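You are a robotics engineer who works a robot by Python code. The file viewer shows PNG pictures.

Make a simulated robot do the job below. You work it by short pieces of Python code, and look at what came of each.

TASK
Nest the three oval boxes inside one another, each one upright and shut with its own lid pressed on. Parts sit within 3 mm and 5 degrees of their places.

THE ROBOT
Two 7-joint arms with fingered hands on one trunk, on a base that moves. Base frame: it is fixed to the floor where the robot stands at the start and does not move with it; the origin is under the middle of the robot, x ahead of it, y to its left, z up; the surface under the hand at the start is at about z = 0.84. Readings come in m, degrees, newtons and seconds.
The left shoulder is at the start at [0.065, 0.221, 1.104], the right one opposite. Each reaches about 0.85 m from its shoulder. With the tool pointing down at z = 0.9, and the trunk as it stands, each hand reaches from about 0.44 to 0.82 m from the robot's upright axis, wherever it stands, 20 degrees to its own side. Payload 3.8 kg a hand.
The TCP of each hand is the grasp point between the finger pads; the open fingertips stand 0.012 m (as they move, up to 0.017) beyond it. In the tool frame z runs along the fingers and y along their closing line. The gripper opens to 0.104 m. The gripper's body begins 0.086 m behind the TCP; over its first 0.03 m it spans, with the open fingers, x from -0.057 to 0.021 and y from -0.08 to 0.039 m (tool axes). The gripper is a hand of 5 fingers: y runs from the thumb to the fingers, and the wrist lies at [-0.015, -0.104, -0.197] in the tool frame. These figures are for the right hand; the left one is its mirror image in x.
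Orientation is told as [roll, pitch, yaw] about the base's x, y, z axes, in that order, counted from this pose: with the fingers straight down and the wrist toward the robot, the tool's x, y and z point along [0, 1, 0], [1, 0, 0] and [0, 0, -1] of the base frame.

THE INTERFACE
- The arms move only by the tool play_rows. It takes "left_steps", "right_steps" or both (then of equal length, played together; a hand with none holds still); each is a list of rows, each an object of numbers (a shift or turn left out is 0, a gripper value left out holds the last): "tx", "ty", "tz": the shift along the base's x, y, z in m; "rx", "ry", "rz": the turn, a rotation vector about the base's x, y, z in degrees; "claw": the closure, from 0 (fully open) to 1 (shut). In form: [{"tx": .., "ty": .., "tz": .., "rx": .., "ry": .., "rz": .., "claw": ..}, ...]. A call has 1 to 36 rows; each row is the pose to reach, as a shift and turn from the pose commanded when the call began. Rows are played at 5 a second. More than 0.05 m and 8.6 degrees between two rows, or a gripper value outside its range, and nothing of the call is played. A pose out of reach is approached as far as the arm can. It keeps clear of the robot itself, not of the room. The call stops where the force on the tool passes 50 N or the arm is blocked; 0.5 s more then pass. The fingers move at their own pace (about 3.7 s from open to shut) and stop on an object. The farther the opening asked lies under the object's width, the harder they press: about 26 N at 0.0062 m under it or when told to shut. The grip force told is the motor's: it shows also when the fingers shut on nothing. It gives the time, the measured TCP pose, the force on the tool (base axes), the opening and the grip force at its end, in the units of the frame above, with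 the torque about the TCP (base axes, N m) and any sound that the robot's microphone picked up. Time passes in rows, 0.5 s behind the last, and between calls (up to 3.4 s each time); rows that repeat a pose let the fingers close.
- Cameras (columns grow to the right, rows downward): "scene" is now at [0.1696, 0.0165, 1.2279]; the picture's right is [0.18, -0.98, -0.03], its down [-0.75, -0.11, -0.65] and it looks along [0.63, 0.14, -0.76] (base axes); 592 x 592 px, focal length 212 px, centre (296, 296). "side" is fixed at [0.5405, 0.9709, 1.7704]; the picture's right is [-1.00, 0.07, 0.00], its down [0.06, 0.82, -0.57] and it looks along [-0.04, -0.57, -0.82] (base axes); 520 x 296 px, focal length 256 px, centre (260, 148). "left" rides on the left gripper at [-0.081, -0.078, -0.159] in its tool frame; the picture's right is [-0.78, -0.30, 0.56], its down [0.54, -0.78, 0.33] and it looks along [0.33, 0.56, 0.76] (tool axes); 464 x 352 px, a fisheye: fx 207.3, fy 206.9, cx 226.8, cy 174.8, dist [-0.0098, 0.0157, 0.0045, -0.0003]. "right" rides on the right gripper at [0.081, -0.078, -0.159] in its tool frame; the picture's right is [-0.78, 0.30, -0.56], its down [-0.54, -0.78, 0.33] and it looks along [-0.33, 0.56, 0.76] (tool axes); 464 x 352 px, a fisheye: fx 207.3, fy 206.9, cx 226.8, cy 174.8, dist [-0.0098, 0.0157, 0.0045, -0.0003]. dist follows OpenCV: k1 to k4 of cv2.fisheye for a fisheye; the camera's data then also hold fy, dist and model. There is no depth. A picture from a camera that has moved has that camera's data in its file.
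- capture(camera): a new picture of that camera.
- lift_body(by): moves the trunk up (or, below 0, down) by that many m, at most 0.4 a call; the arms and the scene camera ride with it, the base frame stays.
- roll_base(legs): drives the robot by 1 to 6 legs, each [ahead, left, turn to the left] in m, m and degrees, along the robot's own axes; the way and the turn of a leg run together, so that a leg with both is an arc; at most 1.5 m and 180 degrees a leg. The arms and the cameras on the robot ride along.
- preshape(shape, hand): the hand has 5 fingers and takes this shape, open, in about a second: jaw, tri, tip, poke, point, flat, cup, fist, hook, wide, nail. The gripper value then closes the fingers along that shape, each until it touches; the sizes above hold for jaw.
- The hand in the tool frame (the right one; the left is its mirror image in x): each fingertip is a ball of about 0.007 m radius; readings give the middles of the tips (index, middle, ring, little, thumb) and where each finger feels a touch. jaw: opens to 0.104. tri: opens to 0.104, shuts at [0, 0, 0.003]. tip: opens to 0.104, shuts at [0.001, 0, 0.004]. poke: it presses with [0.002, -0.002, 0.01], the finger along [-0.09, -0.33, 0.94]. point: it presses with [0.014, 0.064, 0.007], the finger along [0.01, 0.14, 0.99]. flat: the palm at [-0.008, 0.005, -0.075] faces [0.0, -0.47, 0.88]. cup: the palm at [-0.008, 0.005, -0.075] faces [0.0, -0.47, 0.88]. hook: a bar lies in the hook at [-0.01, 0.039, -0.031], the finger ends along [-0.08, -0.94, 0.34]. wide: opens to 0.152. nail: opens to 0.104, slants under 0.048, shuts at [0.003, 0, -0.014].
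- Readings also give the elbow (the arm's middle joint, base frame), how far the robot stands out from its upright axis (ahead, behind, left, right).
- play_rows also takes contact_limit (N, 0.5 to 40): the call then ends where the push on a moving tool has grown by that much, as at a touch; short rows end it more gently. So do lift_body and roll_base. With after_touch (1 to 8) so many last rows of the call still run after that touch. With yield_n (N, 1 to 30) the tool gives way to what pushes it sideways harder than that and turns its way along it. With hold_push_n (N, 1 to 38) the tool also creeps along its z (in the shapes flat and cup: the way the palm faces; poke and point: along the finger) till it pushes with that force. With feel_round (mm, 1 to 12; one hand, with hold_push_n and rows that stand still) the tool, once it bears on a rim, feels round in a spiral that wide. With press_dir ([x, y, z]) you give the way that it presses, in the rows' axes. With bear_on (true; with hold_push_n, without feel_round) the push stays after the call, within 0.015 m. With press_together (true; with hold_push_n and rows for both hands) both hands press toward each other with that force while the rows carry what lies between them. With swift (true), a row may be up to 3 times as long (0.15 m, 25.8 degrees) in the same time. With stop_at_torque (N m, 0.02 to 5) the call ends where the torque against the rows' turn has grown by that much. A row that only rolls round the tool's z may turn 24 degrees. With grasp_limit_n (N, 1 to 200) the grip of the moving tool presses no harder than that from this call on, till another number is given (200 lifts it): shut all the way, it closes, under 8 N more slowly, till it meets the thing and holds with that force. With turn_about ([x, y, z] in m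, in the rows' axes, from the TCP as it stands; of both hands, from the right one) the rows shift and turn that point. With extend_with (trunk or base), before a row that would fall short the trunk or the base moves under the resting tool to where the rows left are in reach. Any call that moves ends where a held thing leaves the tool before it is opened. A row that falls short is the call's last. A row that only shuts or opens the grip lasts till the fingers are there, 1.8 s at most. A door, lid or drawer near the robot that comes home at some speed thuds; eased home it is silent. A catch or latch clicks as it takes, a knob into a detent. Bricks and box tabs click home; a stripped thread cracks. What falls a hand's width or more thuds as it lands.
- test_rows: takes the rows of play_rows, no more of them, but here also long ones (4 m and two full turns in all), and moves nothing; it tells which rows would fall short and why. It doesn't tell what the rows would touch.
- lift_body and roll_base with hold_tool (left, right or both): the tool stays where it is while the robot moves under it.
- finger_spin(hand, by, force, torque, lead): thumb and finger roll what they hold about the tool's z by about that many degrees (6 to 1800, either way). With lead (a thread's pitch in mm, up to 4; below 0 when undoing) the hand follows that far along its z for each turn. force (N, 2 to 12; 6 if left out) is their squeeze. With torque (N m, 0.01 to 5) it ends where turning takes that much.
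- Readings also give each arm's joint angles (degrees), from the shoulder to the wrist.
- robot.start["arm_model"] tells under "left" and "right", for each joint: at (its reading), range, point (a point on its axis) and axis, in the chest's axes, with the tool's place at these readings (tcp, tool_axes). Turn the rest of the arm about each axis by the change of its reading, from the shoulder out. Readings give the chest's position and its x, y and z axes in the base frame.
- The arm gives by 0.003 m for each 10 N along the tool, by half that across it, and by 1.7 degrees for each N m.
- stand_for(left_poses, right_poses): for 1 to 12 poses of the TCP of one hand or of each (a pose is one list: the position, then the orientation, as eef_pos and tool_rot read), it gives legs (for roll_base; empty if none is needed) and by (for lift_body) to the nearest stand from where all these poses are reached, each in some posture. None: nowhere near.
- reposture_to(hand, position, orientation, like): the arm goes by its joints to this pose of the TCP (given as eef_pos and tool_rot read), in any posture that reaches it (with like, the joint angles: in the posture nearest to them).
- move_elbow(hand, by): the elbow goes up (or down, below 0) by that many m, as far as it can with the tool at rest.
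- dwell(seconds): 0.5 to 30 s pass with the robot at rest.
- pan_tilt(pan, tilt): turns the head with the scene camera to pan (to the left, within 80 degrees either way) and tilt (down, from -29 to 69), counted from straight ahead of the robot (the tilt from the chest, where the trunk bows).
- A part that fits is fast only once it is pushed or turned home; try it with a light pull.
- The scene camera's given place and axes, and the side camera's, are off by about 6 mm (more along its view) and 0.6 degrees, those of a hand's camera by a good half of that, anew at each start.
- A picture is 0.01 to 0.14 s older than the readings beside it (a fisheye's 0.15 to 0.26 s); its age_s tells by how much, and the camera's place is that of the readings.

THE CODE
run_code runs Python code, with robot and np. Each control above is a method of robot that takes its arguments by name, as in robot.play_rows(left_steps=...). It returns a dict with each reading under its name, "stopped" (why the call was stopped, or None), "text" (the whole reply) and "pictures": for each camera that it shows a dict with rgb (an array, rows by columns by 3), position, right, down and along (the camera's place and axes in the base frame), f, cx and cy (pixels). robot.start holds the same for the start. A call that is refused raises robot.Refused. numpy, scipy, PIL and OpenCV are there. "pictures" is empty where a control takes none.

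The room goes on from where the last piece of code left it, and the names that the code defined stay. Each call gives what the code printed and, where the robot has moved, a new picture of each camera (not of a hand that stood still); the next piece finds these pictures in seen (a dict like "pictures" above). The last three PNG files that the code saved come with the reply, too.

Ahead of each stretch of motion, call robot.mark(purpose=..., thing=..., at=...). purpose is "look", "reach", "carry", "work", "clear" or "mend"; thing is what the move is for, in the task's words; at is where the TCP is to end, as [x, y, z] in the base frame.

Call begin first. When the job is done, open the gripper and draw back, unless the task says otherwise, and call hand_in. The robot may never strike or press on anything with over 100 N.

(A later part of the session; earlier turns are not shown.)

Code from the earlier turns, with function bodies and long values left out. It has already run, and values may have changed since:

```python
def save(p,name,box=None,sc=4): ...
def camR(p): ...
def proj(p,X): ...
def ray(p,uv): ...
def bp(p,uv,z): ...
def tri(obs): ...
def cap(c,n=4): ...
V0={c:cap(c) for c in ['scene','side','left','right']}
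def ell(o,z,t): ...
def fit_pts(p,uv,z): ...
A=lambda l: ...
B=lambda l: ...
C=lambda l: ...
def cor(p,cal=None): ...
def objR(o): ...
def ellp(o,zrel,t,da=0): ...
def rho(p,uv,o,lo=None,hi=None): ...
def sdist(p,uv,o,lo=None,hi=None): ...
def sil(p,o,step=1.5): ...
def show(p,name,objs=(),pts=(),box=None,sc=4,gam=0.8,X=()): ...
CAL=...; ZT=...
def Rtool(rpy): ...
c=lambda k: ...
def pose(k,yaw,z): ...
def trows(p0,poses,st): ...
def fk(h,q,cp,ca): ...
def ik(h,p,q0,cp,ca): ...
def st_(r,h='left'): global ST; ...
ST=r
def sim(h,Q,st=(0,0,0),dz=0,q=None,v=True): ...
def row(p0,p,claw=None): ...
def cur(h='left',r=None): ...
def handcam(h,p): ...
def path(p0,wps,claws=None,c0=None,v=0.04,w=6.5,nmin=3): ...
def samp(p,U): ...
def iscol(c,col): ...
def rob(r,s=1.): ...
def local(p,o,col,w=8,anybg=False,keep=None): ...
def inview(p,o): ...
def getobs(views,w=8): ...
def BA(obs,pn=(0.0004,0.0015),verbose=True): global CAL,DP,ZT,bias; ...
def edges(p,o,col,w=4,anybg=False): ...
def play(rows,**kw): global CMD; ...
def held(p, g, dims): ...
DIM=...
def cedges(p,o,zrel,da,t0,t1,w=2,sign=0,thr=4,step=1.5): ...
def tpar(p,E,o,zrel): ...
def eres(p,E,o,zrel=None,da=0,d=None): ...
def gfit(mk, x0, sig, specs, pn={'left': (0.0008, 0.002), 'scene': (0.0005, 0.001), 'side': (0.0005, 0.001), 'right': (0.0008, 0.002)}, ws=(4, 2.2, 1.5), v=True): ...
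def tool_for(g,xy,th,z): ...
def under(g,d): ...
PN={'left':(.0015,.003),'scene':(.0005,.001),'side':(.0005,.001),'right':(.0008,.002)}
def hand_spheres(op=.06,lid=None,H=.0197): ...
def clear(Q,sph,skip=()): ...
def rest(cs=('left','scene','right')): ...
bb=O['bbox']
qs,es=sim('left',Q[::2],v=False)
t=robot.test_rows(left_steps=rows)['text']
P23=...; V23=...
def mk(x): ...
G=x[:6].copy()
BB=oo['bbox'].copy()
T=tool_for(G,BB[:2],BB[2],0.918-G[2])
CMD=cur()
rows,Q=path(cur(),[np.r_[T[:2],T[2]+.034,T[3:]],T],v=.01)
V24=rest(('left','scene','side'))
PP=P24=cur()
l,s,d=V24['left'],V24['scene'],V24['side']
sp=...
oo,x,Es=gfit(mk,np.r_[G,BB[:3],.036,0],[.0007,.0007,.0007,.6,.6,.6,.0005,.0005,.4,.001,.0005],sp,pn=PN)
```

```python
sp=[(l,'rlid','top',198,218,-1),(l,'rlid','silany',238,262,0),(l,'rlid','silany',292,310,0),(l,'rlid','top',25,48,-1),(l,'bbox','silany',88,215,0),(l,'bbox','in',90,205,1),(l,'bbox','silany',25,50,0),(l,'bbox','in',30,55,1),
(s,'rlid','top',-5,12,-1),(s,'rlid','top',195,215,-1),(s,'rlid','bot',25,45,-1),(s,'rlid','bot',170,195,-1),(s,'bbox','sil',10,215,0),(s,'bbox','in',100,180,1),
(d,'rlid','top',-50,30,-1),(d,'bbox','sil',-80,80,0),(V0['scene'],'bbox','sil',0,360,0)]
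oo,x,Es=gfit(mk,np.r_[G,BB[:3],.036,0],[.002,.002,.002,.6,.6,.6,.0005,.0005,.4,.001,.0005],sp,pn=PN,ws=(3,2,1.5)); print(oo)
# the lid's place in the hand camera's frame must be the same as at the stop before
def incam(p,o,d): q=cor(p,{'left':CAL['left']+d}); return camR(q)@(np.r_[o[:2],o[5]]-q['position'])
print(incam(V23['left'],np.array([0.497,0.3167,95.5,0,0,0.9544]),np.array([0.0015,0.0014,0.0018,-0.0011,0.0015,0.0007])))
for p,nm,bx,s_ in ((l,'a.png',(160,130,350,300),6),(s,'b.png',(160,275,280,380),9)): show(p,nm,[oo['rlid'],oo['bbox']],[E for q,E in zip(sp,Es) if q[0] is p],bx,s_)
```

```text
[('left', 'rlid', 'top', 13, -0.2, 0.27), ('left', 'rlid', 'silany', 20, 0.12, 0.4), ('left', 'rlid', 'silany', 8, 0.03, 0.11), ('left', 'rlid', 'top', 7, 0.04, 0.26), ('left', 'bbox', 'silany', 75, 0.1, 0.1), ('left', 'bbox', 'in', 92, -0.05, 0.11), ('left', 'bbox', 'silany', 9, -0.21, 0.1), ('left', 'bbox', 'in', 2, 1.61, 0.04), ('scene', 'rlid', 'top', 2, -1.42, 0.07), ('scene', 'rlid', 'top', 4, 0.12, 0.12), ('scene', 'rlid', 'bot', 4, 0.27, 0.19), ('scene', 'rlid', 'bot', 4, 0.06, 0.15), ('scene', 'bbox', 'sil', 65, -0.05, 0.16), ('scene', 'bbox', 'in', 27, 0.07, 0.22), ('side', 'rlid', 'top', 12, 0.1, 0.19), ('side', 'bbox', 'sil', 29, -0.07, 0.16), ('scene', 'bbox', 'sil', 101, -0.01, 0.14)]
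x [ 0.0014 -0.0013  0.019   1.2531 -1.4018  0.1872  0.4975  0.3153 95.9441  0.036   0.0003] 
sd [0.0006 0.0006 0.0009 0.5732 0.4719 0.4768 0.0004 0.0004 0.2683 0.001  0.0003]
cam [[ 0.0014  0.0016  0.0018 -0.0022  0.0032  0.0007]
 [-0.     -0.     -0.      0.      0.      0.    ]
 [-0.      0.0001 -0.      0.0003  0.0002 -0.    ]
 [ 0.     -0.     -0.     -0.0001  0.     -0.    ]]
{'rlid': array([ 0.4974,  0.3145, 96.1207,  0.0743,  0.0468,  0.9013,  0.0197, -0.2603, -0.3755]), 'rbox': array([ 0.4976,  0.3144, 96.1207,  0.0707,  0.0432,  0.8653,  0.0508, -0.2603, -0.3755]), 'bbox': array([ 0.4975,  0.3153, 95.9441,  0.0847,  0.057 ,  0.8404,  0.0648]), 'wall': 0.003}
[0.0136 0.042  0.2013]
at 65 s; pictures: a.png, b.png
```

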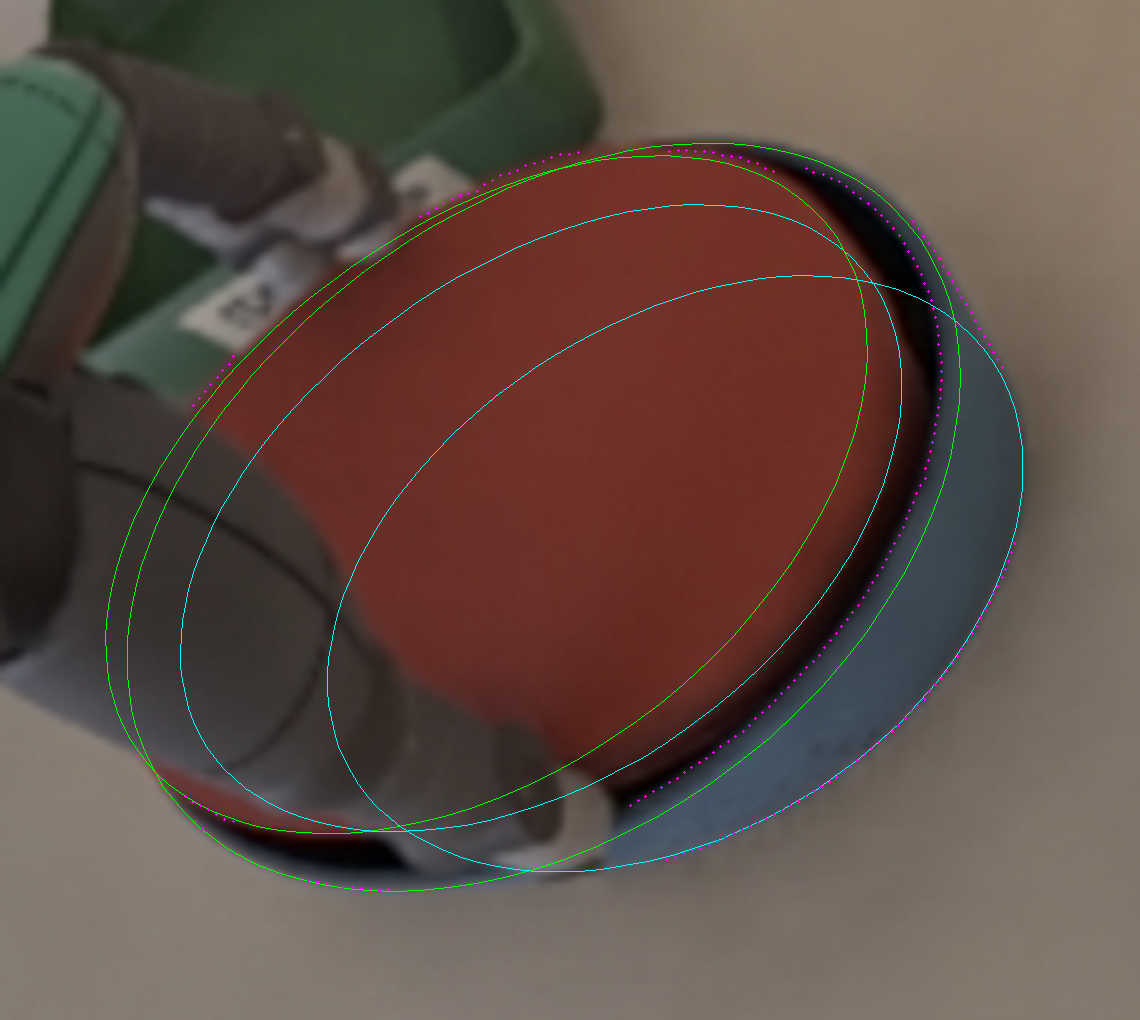

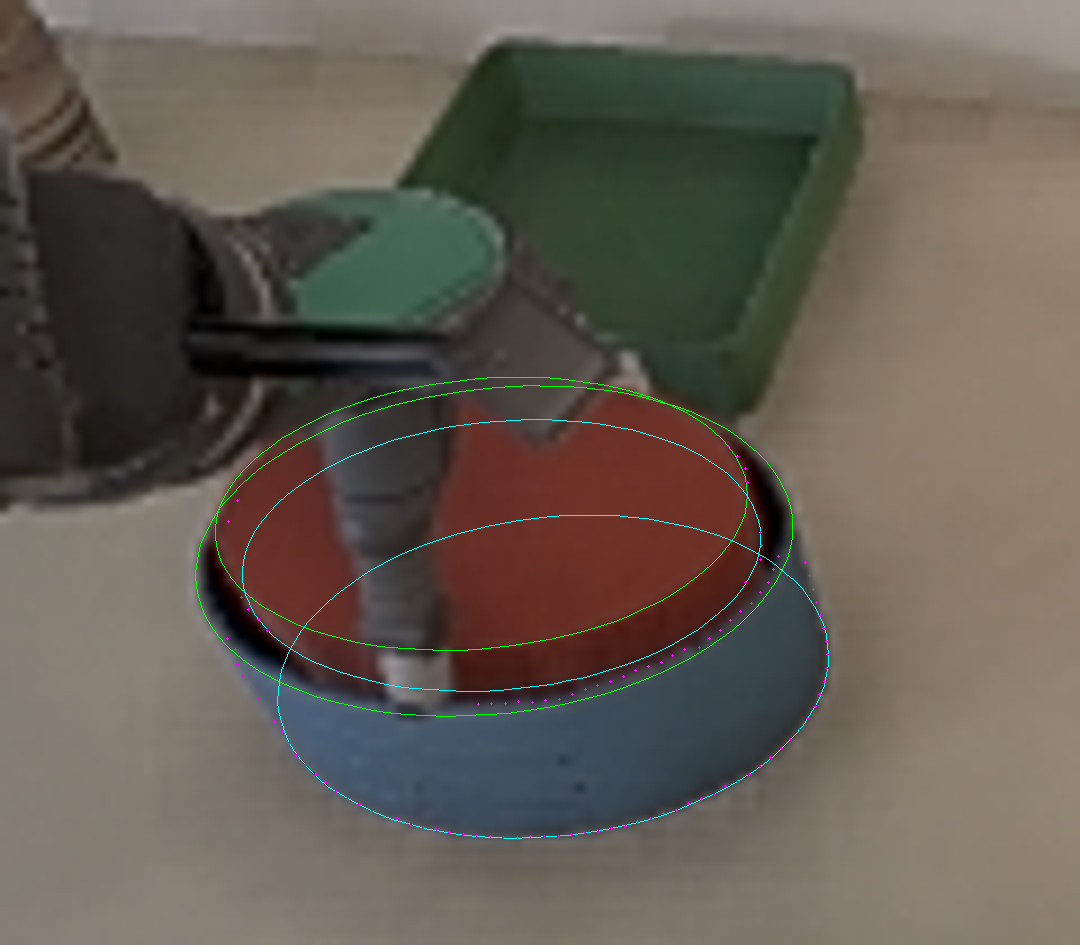

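```python
BB=oo['bbox'].copy()
robot.mark(purpose='clear',thing='middle (red) box, in the large (blue) box',at=[0.498,0.3145,0.918])
d_=dict(ty=.0009,tz=-.0009,ry=.2,rx=.15)
r=play([d_,d_,{**d_,'claw':0.0}])
V25=rest(('left','scene','side')); l,s,d=V25['left'],V25['scene'],V25['side']
def mk(x):
    return {'rlid':np.r_[x[:3],np.array(DIM['rlid'][:2])+x[9],x[3],.0197,x[4:6]],'bbox':np.r_[x[6:9],DIM['bbox'][:2],ZT,DIM['bbox'][2]+x[10]],'wall':.003}
sp=[(l,'rlid','top',100,305,-1),(l,'bbox','silany',88,215,0),(l,'bbox','in',95,230,1),(l,'bbox','silany',25,50,0),
(s,'rlid','top',110,240,-1),(s,'rlid','top',-10,60,-1),(s,'bbox','sil',10,215,0),(s,'bbox','in',100,180,1),
(d,'rlid','top',-70,70,-1),(d,'bbox','sil',-80,80,0),(d,'bbox','in',-60,60,1)]
xr0=np.r_[BB[:3],ZT+.005+.036,0,0,BB[:3],0,0]
oo,x,Es=gfit(mk,xr0,[.003,.003,3,.002,1,1,.001,.001,.5,.0005,.0007],sp,pn=PN); print(oo)
for p,nm,bx,s_ in ((l,'a.png',(160,130,350,300),6),(s,'b.png',(160,275,280,380),9)): show(p,nm,[oo['rlid'],oo['bbox']],[E for q,E in zip(sp,Es) if q[0] is p],bx,s_)
```

```text
t 67.2 stopped None | pos [0.4976, 0.3158, 0.9183] rot [1.1, -1.6, 6.3] F [-0.5, 0.1, -0.1] T [0.01, -0.01, -0.03] w 0.1027 gf 0.1 
 q [66.6, 86.5, -81.9, 135.1, 37.2, -60.5, 70.1] elbow [0.1663, 0.5413, 1.1906] chest [0.0786, 0.0302, 1.2132]
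 cmd [ 0.4977  0.3164  0.9171  1.424  -1.0589  6.1041] tips [[-0.0077, 0.0545, 0.0038], [0.0091, 0.0584, 0.0045], [0.0, -0.06, 0.0021]]
{'left_mean force': [-0.08, 0.12, -0.28], 'right_mean force': [-0.01, 0.0, -0.02], "left joints allow a turn about the tool's z of": [230.0, -110.0]}
t 67.7 stopped None | pos [0.4976, 0.3158, 0.9183] rot [1.1, -1.6, 6.3] F [-0.2, -0.5, -0.3] T [-0.02, 0.01, -0.01] w 0.1027 gf 0.0 
 q [66.6, 86.5, -81.9, 135.1, 37.2, -60.5, 70.1] elbow [0.1663, 0.5413, 1.1906] chest [0.0786, 0.0302, 1.2132]
None [-0.27, 0.03, -0.01] None
[('left', 'rlid', 'top', 85, -0.0, 0.12), ('left', 'bbox', 'silany', 93, 0.08, 0.15), ('left', 'bbox', 'in', 96, -0.04, 0.18), ('left', 'bbox', 'silany', 17, -0.09, 0.2), ('scene', 'rlid', 'top', 32, 0.1, 0.12), ('scene', 'rlid', 'top', 15, 0.04, 0.11), ('scene', 'bbox', 'sil', 66, -0.03, 0.18), ('scene', 'bbox', 'in', 27, -0.05, 0.15), ('side', 'rlid', 'top', 16, 0.07, 0.35), ('side', 'bbox', 'sil', 28, -0.04, 0.17), ('side', 'bbox', 'in', 17, -0.12, 0.39)]
x [ 0.5037  0.3163 95.3777  0.8807  0.0558 -0.0953  0.4975  0.3152 96.0432  0.0004  0.0009] 
sd [0.0008 0.0007 0.7951 0.0009 0.597  0.728  0.0006 0.0006 0.338  0.0003 0.0005]
cam [[ 0.0019  0.0021 -0.0003 -0.0018  0.0034  0.0001]
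 [ 0.      0.0001  0.      0.0001 -0.0001  0.0001]
 [ 0.      0.0001 -0.      0.0003 -0.     -0.    ]]
{'rlid': array([ 0.5037,  0.3163, 95.3777,  0.0747,  0.0472,  0.8807,  0.0197,  0.0558, -0.0953]), 'bbox': array([ 0.4975,  0.3152, 96.0432,  0.0847,  0.057 ,  0.8404,  0.0654]), 'wall': 0.003}
at 68 s; pictures: scene, left, side, a.png, b.png
```

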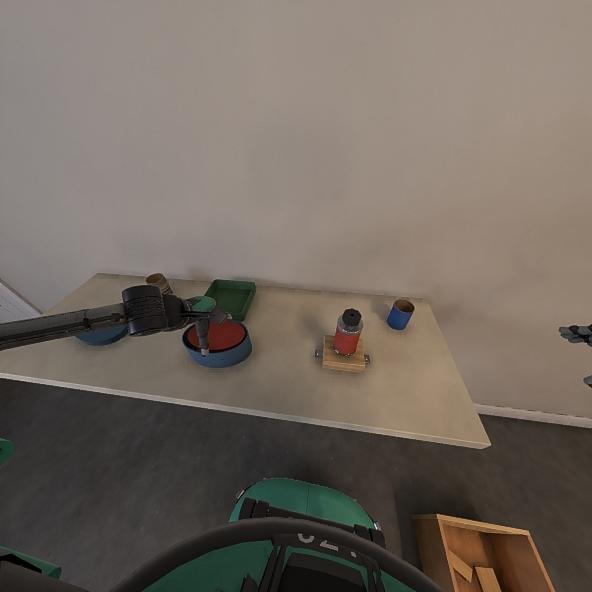

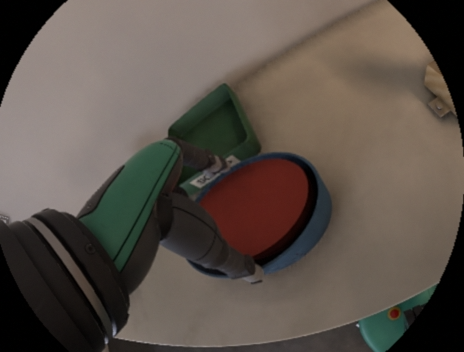

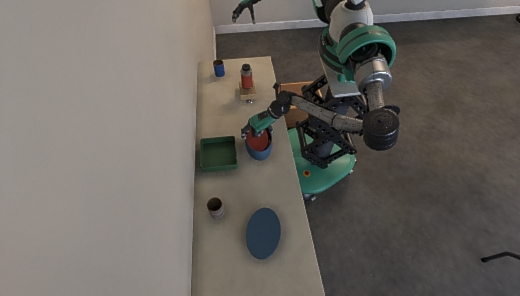

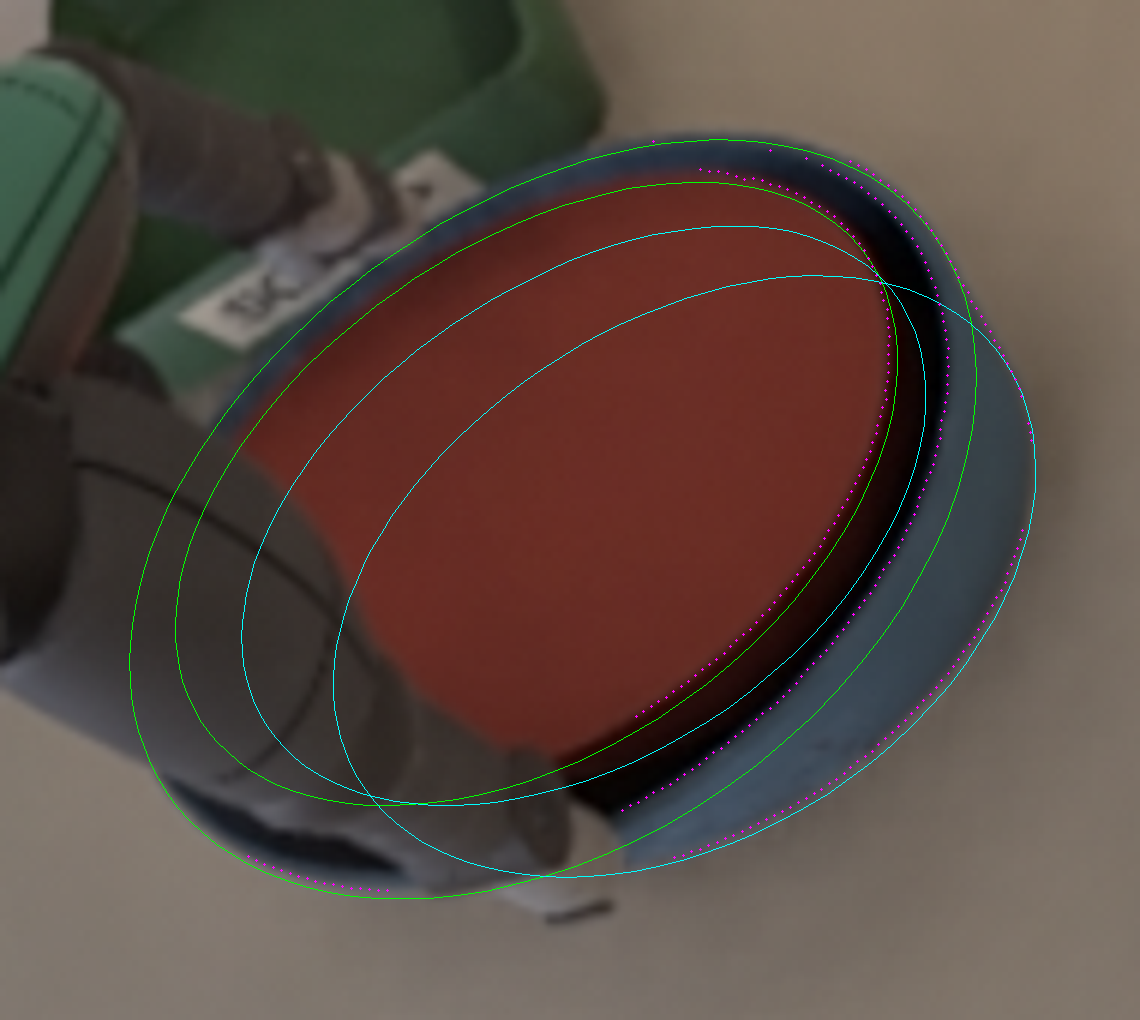

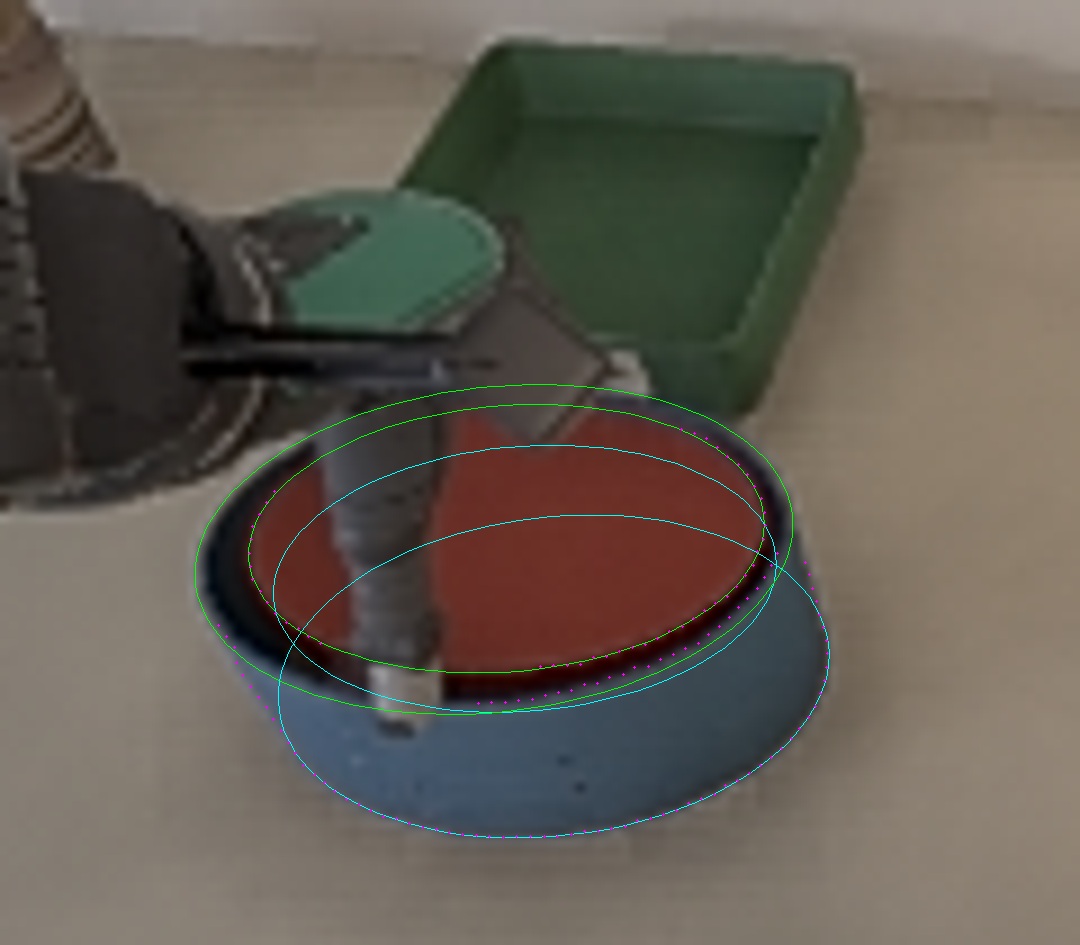

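```python
robot.mark(purpose='mend',thing='middle (red) box: slide it to the middle of the large box',at=[0.4975,0.3152,0.911])
r=play([dict(tz=.002,tx=.002,rx=-.5,ry=.4,claw=.1),dict(tz=.002,tx=.005,rx=-1.1,ry=.8,claw=.25),dict(tz=.001,tx=.006,rx=-1.1,ry=.8,claw=.4),dict(tz=-.001,tx=.006,rx=-1.1,ry=.8,claw=.5),dict(tz=-.001,tx=.006,rx=-1.1,ry=.8,claw=.52)])
```

```text
t 69.6 stopped None | pos [0.5036, 0.3147, 0.9177] rot [0.5, -0.5, 6.3] F [-0.7, 0.4, 0.1] T [0.0, 0.01, 0.01] w 0.0491 gf 0.0 
 q [66.9, 85.4, -81.4, 133.4, 39.5, -60.3, 68.8] elbow [0.1677, 0.5405, 1.1883] chest [0.0786, 0.0302, 1.2132]
 cmd [ 0.5037  0.3164  0.9161  0.4153 -0.1464  6.1147] tips [[-0.009, 0.0326, 0.0041], [0.0103, 0.0324, 0.0038], [-0.0003, -0.0321, 0.0024]]
{"left joints allow a turn about the tool's z of": [220.0, -110.0]}
at 70 s; pictures: scene, left, side
```

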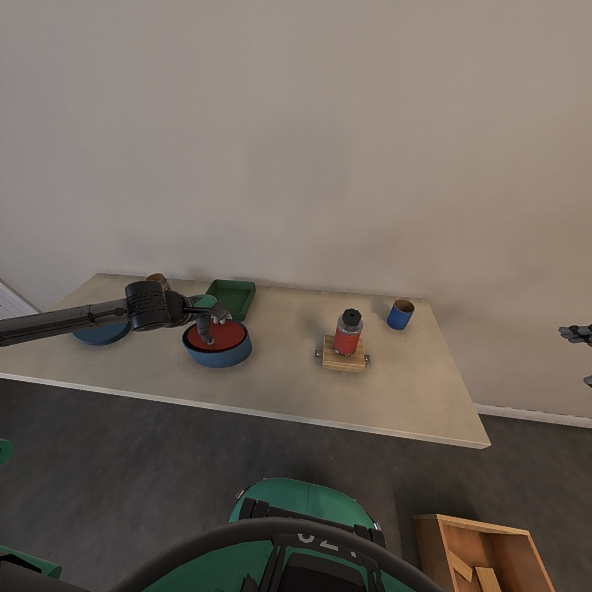

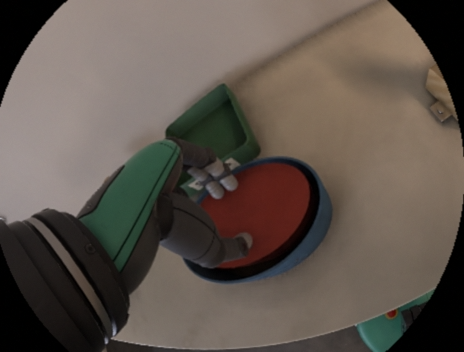

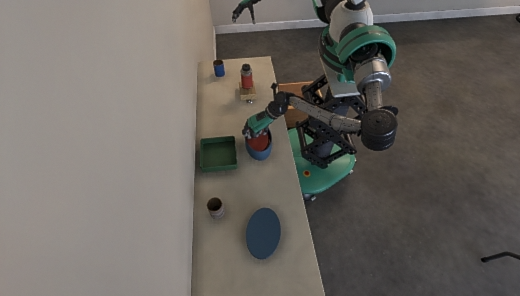

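```python
rows=[dict(tx=0)]*5+[dict(tx=-.0062*f,ty=-.001*f) for f in (.15,.4,.65,.88,1)]
r=play(rows,hold_push_n=5,bear_on=True)
def meas(x0=None):
    global l,s,d,oo,x,Es
    V=rest(('left','scene','side')); l,s,d=V['left'],V['scene'],V['side']
    sp=[(l,'rlid','top',60,250,-1),(l,'bbox','silany',25,215,0),(l,'bbox','in',50,205,1),
(s,'rlid','top',100,240,-1),(s,'rlid','top',-10,60,-1),(s,'bbox','sil',10,215,0),(s,'bbox','in',60,180,1),
(d,'rlid','top',-60,60,-1),(d,'bbox','sil',-80,80,0),(d,'bbox','in',-60,60,1)]
    oo,x,Es=gfit(mk,xr0 if x0 is None else x0,[.004,.003,3,.001,.5,.5,.003,.003,2,.0005,.0007],sp,pn=PN,ws=(5,3,1.5)); print('red-blue',x[:3]-x[6:9])
    for p,nm,bx,s_ in ((l,'a.png',(160,130,350,300),6),(s,'b.png',(160,275,280,380),9)): show(p,nm,[oo['rlid'],oo['bbox']],[E for q,E in zip(sp,Es) if q[0] is p],bx,s_)
    return V
V26=meas()
```

```text
t 72.1 stopped None | pos [0.4993, 0.3136, 0.9128] rot [0.5, -0.5, 6.2] F [1.6, 1.2, 4.2] T [-0.03, 0.09, 0.01] w 0.0497 gf 0.0 
 q [66.0, 85.8, -81.7, 134.0, 38.1, -59.9, 69.8] elbow [0.1646, 0.5387, 1.19] chest [0.0785, 0.03, 1.2132]
 cmd [ 0.4975  0.3154  0.9161  0.4153 -0.1464  6.1147] tips [[-0.009, 0.0326, 0.0041], [0.0103, 0.0324, 0.0038], [-0.0003, -0.0321, 0.0024]]
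{'left_still pressing with': 5, 'left_touch': [[-0.0131, 0.0337, 0.0119], None, None, None, [-0.004, -0.0363, 0.0128]], "left joints allow a turn about the tool's z of": [220.0, -110.0]}
t 72.6 stopped None | pos [0.4988, 0.3134, 0.9126] rot [0.5, -0.5, 6.2] F [1.3, 0.1, 4.1] T [-0.02, 0.11, 0.05] w 0.0512 gf 0.0 
 q [66.0, 85.8, -81.8, 134.1, 38.0, -59.9, 69.8] elbow [0.1646, 0.5387, 1.19] chest [0.0785, 0.03, 1.2132]
[[-0.0131, 0.0336, 0.0119], None, None, None, [-0.0042, -0.0375, 0.0117]] [1.73, 0.58, 4.41] None
[('left', 'rlid', 'top', 127, 0.12, 0.54), ('left', 'bbox', 'silany', 122, 0.09, 0.23), ('left', 'bbox', 'in', 132, -0.06, 0.13), ('scene', 'rlid', 'top', 36, 0.15, 0.16), ('scene', 'rlid', 'top', 15, -0.12, 0.12), ('scene', 'bbox', 'sil', 66, -0.02, 0.18), ('scene', 'bbox', 'in', 41, -0.07, 0.16), ('side', 'rlid', 'top', 13, 0.1, 0.51), ('side', 'bbox', 'sil', 30, -0.01, 0.19), ('side', 'bbox', 'in', 17, 0.01, 0.22)]
x [ 0.5027  0.3158 95.6521  0.8814  0.1444 -0.1111  0.4975  0.315  95.9912  0.0004  0.0007] 
sd [0.0008 0.0008 0.5912 0.0007 0.4145 0.4311 0.0007 0.0007 0.3912 0.0003 0.0005]
cam [[ 0.0007  0.001   0.0009 -0.0036  0.0037  0.0013]
 [ 0.0001  0.0001 -0.      0.0001 -0.0001  0.0001]
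 [-0.      0.0001 -0.      0.0002  0.0001 -0.    ]]
red-blue [ 0.0052  0.0008 -0.3391]
at 73 s; pictures: scene, left, side, a.png, b.png
```

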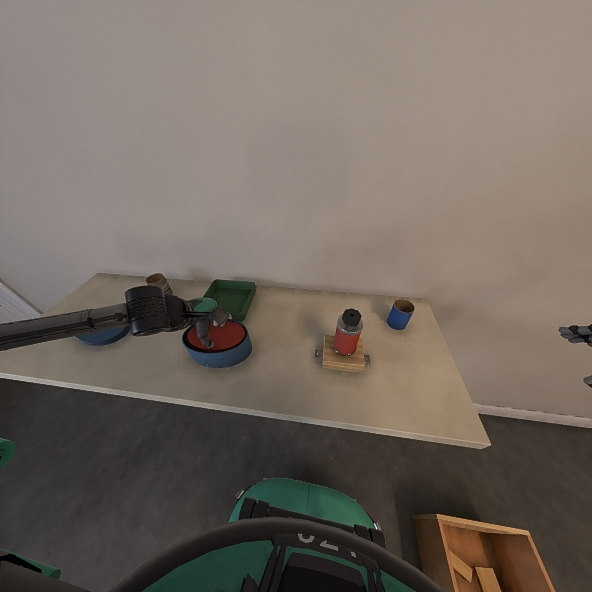

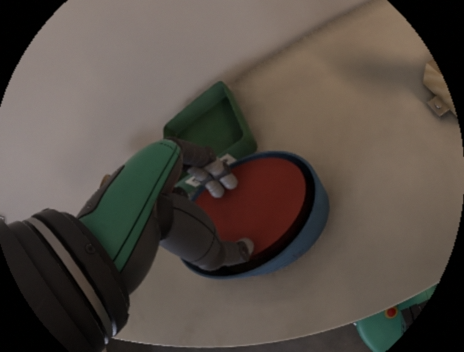

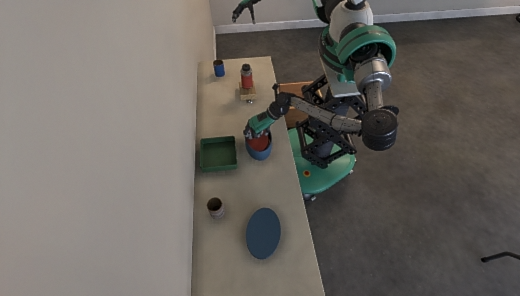

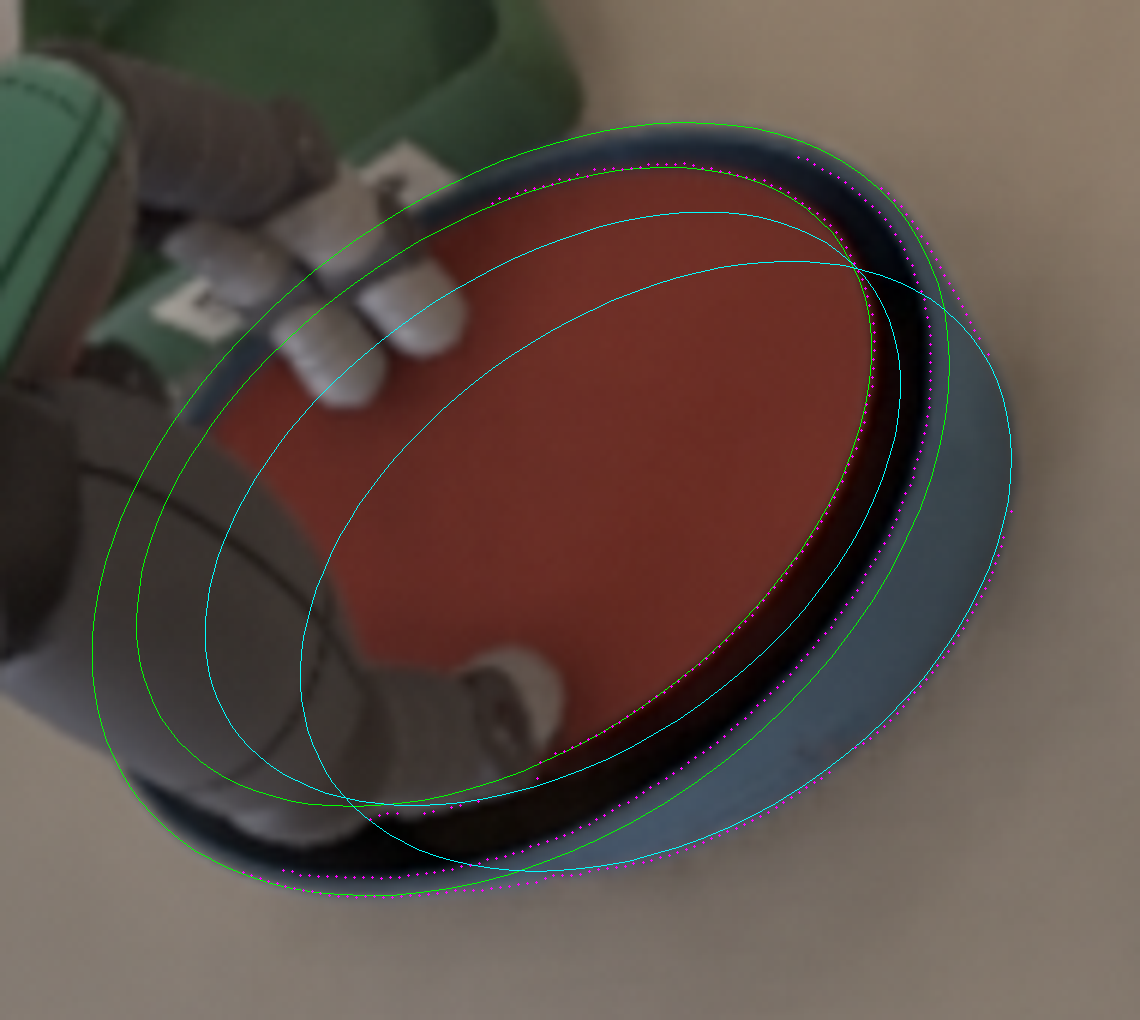

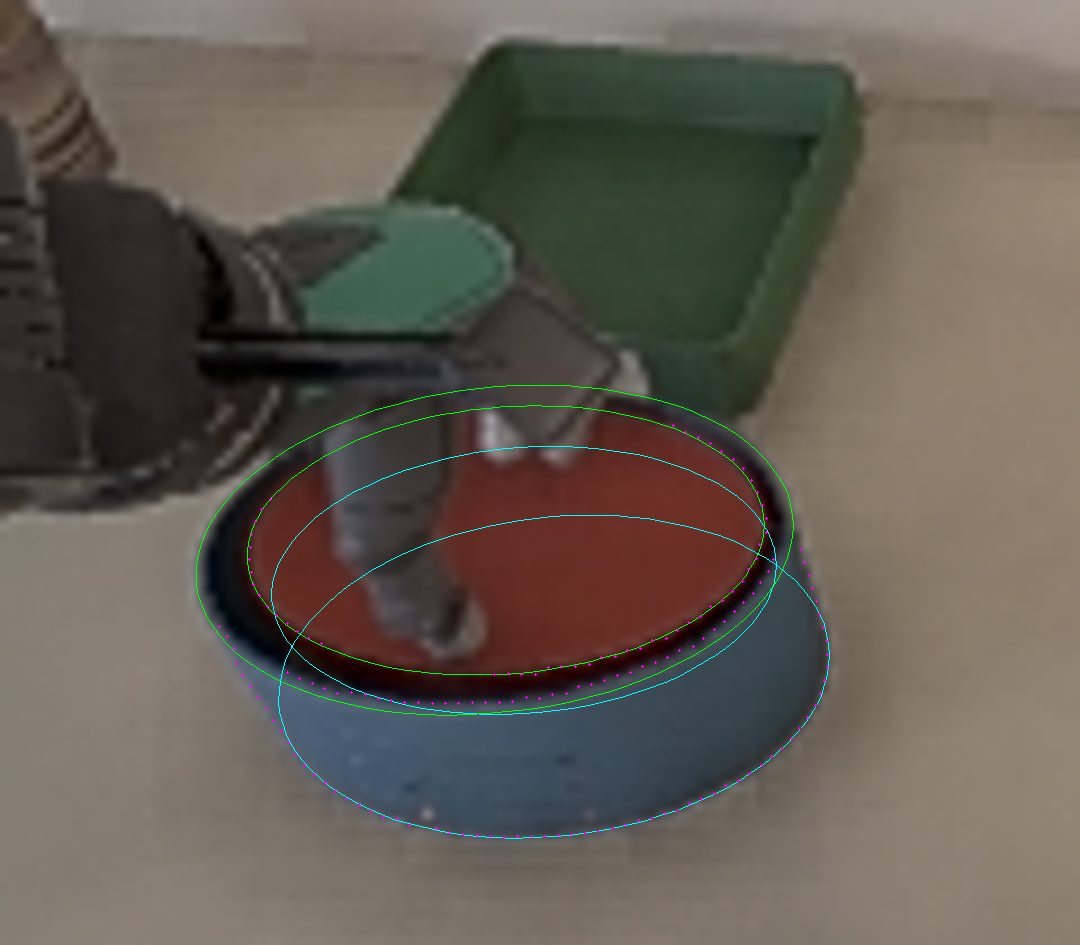

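```python
robot.mark(purpose='mend',thing='middle (red) box: slide it to the middle with the thumb pad',at=[0.583,0.324,0.895])
CMD=cur()
rows,Q=path(CMD,[[CMD[0]+.004,CMD[1],.932,.3,-.3,6.2],[.585,.3245,.937,0,0,6.2]],v=.022); print(Q)
r=play(rows)
r=robot.preshape(shape='wide',hand='left'); st_(r); print(r['left_fingertips'])
V27=rest(('left','scene','side')); print(ST['left_fingertips'])
FT=cur()[:3]+np.array(ST['left_fingertips'])@Rtool(cur()[3:]).T; print(FT)
```

```text
[[ 0.4988  0.3134  0.9126  0.5    -0.5     6.2   ]
 [ 0.4993  0.3134  0.9206  0.4287 -0.4287  6.2   ]
 [ 0.5019  0.3134  0.9309  0.3235 -0.3235  6.2   ]
 [ 0.5087  0.3139  0.9338  0.2254 -0.2254  6.2   ]
 [ 0.5248  0.3159  0.9355  0.1322 -0.1322  6.2   ]
 [ 0.5472  0.3191  0.9365  0.0602 -0.0602  6.2   ]
 [ 0.5698  0.3223  0.9369  0.0175 -0.0175  6.2   ]
 [ 0.585   0.3245  0.937   0.     -0.      6.2   ]]
t 74.5 stopped None | pos [0.5841, 0.3264, 0.936] rot [0.1, 0.1, 6.2] F [0.2, -0.1, -1.1] T [-0.01, 0.0, 0.03] w 0.0504 gf 0.1 
 q [69.8, 74.6, -76.2, 116.7, 49.1, -61.2, 57.7] elbow [0.217, 0.5252, 1.1731] chest [0.0787, 0.0302, 1.2132]
 cmd [0.585  0.3245 0.937  0.     0.     6.2   ] tips [[-0.009, 0.0326, 0.0041], [0.0103, 0.0324, 0.0038], [-0.001, -0.0336, 0.0029]]
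{"left joints allow a turn about the tool's z of": [200.0, -130.0]}
t 75.4 stopped None | pos [0.5837, 0.3266, 0.9358] rot [0.1, 0.0, 6.3] F [0.4, 0.2, -0.1] T [0.0, 0.0, -0.02] w 0.1492 gf 0.0 
 q [69.8, 74.7, -76.2, 116.9, 48.9, -61.1, 57.8] elbow [0.217, 0.5252, 1.1731] chest [0.0786, 0.0302, 1.2132]
[[-0.0062, 0.0807, -0.0128], [0.0103, 0.0806, -0.012], [0.029, 0.0749, -0.0123], [0.0465, 0.0694, -0.0289], [0.0014, -0.083, -0.0143]]
t 75.9 stopped None | pos [0.5837, 0.3266, 0.9359] rot [0.1, 0.0, 6.3] F [0.8, -0.3, 0.4] T [0.0, 0.03, 0.02] w 0.1513 gf 0.0 
 q [69.8, 74.7, -76.2, 116.9, 48.9, -61.1, 57.9] elbow [0.217, 0.5252, 1.1731] chest [0.0786, 0.0302, 1.2132]
None [0.06, 0.04, -0.17] None
[[-0.0058, 0.0833, -0.014], [0.0115, 0.0824, -0.0137], [0.0284, 0.0825, -0.0171], [0.0457, 0.0783, -0.0378], [0.0002, -0.0829, -0.0157]]
[[0.6671 0.33   0.9499]
 [0.6643 0.347  0.9496]
 [0.6626 0.3639 0.953 ]
 [0.6565 0.3806 0.9738]
 [0.5013 0.3177 0.9516]]
at 76 s; pictures: scene, left, side
```

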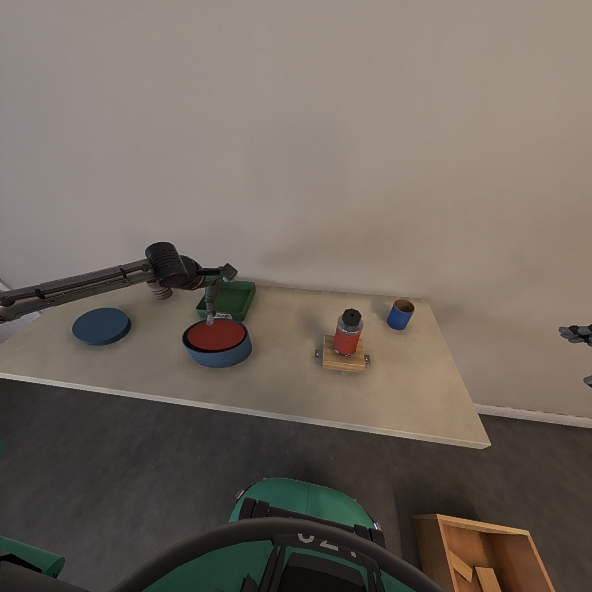

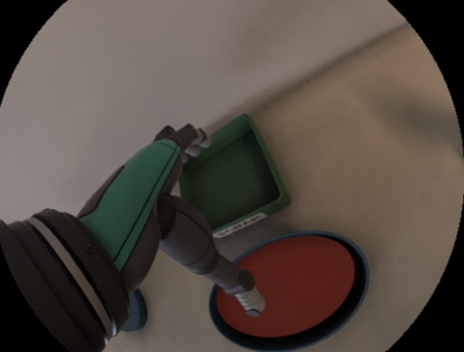

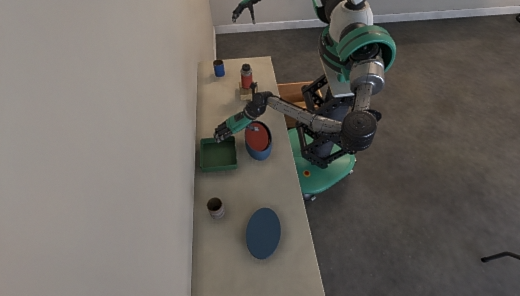

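```python
def meas2(V,x0):
    global oo,x,Es
    l,s,d=V['left'],V['scene'],V['side']
    sp=[(l,'rlid','top',20,230,-1),(l,'bbox','sil',20,250,0),(l,'bbox','in',20,205,1),
(s,'rlid','top',-20,220,-1),(s,'bbox','sil',-20,215,0),(s,'bbox','in',20,180,1),
(d,'rlid','top',-30,80,-1),(d,'bbox','sil',-80,80,0),(d,'bbox','in',-40,60,1)]
    oo,x,Es=gfit(mk,x0,[.004,.003,3,.001,.5,.5,.003,.003,2,.0005,.0007],sp,pn=PN,ws=(5,3,1.5)); print('red-blue',x[:3]-x[6:9])
    for p,nm,bx,s_ in ((l,'a.png',(170,200,390,352),5),(s,'b.png',(160,275,280,380),8)): show(p,nm,[oo['rlid'],oo['bbox']],[E for q,E in zip(sp,Es) if q[0] is p],bx,s_)
xa=x.copy(); xa[4:6]=0; xa[3]=.881; meas2(V27,xa); off=x[:2]-x[6:8]
r=play([dict(ty=-.0015*f,tz=-.0415*f) for f in (.12,.35,.62,.85,1)])
rows=[dict(tx=0)]*6+[dict(tx=float(-(off[0]+.0008)*f),ty=float(-off[1]*f)) for f in (.15,.4,.65,.88,1)]
r=play(rows,hold_push_n=6,bear_on=True)
V28=rest(('left','scene','side')); xa[:2]-=off*.6; meas2(V28,xa)
```

```text
[('left', 'rlid', 'top', 155, -0.01, 0.11), ('left', 'bbox', 'sil', 120, -0.01, 0.15), ('left', 'bbox', 'in', 147, 0.02, 0.31), ('scene', 'rlid', 'top', 60, 0.06, 0.14), ('scene', 'bbox', 'sil', 74, -0.1, 0.22), ('scene', 'bbox', 'in', 51, 0.07, 0.3), ('side', 'rlid', 'top', 12, 0.01, 0.27), ('side', 'bbox', 'sil', 29, -0.01, 0.16), ('side', 'bbox', 'in', 14, -0.06, 0.26)]
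x [ 0.5039  0.3161 95.1681  0.8804  0.0372 -0.0849  0.4976  0.315  96.0495  0.0005  0.0011] 
sd [0.0007 0.0008 0.4313 0.0005 0.315  0.4631 0.0007 0.0007 0.3291 0.0002 0.0005]
cam [[-0.0003  0.0012 -0.0002  0.0005 -0.0012  0.0007]
 [ 0.0001  0.      0.      0.0001 -0.0003  0.    ]
 [-0.      0.0001 -0.      0.0003  0.0001 -0.    ]]
red-blue [ 0.0063  0.0011 -0.8814]
t 77.2 stopped None | pos [0.5829, 0.3232, 0.8937] rot [0.2, 0.1, 6.2] F [-0.7, 0.3, 0.4] T [-0.02, 0.02, 0.02] w 0.1513 gf 0.1 
 q [65.5, 72.7, -78.1, 114.3, 43.3, -57.1, 60.9] elbow [0.2197, 0.5215, 1.1588] chest [0.0787, 0.0302, 1.2132]
 cmd [0.585  0.323  0.8955 0.     0.     6.2   ] tips [[-0.0058, 0.0833, -0.014], [0.0115, 0.0824, -0.0137], [0.0002, -0.0829, -0.0157]]
{"left joints allow a turn about the tool's z of": [200.0, -130.0]}
t 79.7 stopped None | pos [0.577, 0.3228, 0.8908] rot [-0.1, 0.8, 6.3] F [2.3, 0.1, 6.3] T [-0.09, 0.52, -0.02] w 0.1513 gf 0.1 
 q [64.9, 73.0, -78.1, 115.0, 43.3, -57.3, 61.2] elbow [0.2226, 0.523, 1.1606] chest [0.0785, 0.0299, 1.2132]
 cmd [0.5779 0.3219 0.8955 0.     0.     6.2   ] tips [[-0.0058, 0.0833, -0.014], [0.0115, 0.0824, -0.0137], [0.0002, -0.0841, -0.0155]]
{'left_still pressing with': 6, 'left_touch': [None, None, None, None, [-0.0005, -0.0835, -0.0104]], "left joints allow a turn about the tool's z of": [200.0, -130.0]}
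t 80.2 stopped None | pos [0.577, 0.3228, 0.8907] rot [-0.1, 0.8, 6.3] F [3.0, 0.1, 5.8] T [-0.11, 0.55, -0.04] w 0.1513 gf 0.1 
 q [64.9, 73.0, -78.1, 115.0, 43.4, -57.3, 61.1] elbow [0.2226, 0.523, 1.1606] chest [0.0785, 0.0299, 1.2132]
[None, None, None, None, [0.0002, -0.0844, -0.0095]] [2.79, 0.8, 5.97] None
[('left', 'rlid', 'top', 189, -0.0, 0.11), ('left', 'bbox', 'sil', 136, -0.03, 0.14), ('left', 'bbox', 'in', 113, 0.03, 0.2), ('scene', 'rlid', 'top', 60, 0.05, 0.14), ('scene', 'bbox', 'sil', 74, -0.12, 0.24), ('scene', 'bbox', 'in', 51, 0.03, 0.31), ('side', 'rlid', 'top', 14, 0.05, 0.59), ('side', 'bbox', 'sil', 29, -0.02, 0.15), ('side', 'bbox', 'in', 14, 0.05, 0.24)]
x [ 0.5017  0.3158 94.6113  0.8804  0.1366 -0.1198  0.4973  0.315  96.316   0.0005  0.001 ] 
sd [0.0007 0.0007 0.3844 0.0005 0.2633 0.4589 0.0007 0.0007 0.3472 0.0002 0.0005]
cam [[-0.0003 -0.0004  0.0003 -0.0006 -0.0014  0.0007]
 [ 0.0001  0.0001 -0.0001  0.0002 -0.0001  0.0001]
 [-0.      0.0001 -0.      0.0003  0.0001  0.    ]]
red-blue [ 0.0044  0.0009 -1.7047]
at 80 s; pictures: scene, left, side, a.png, b.png
```

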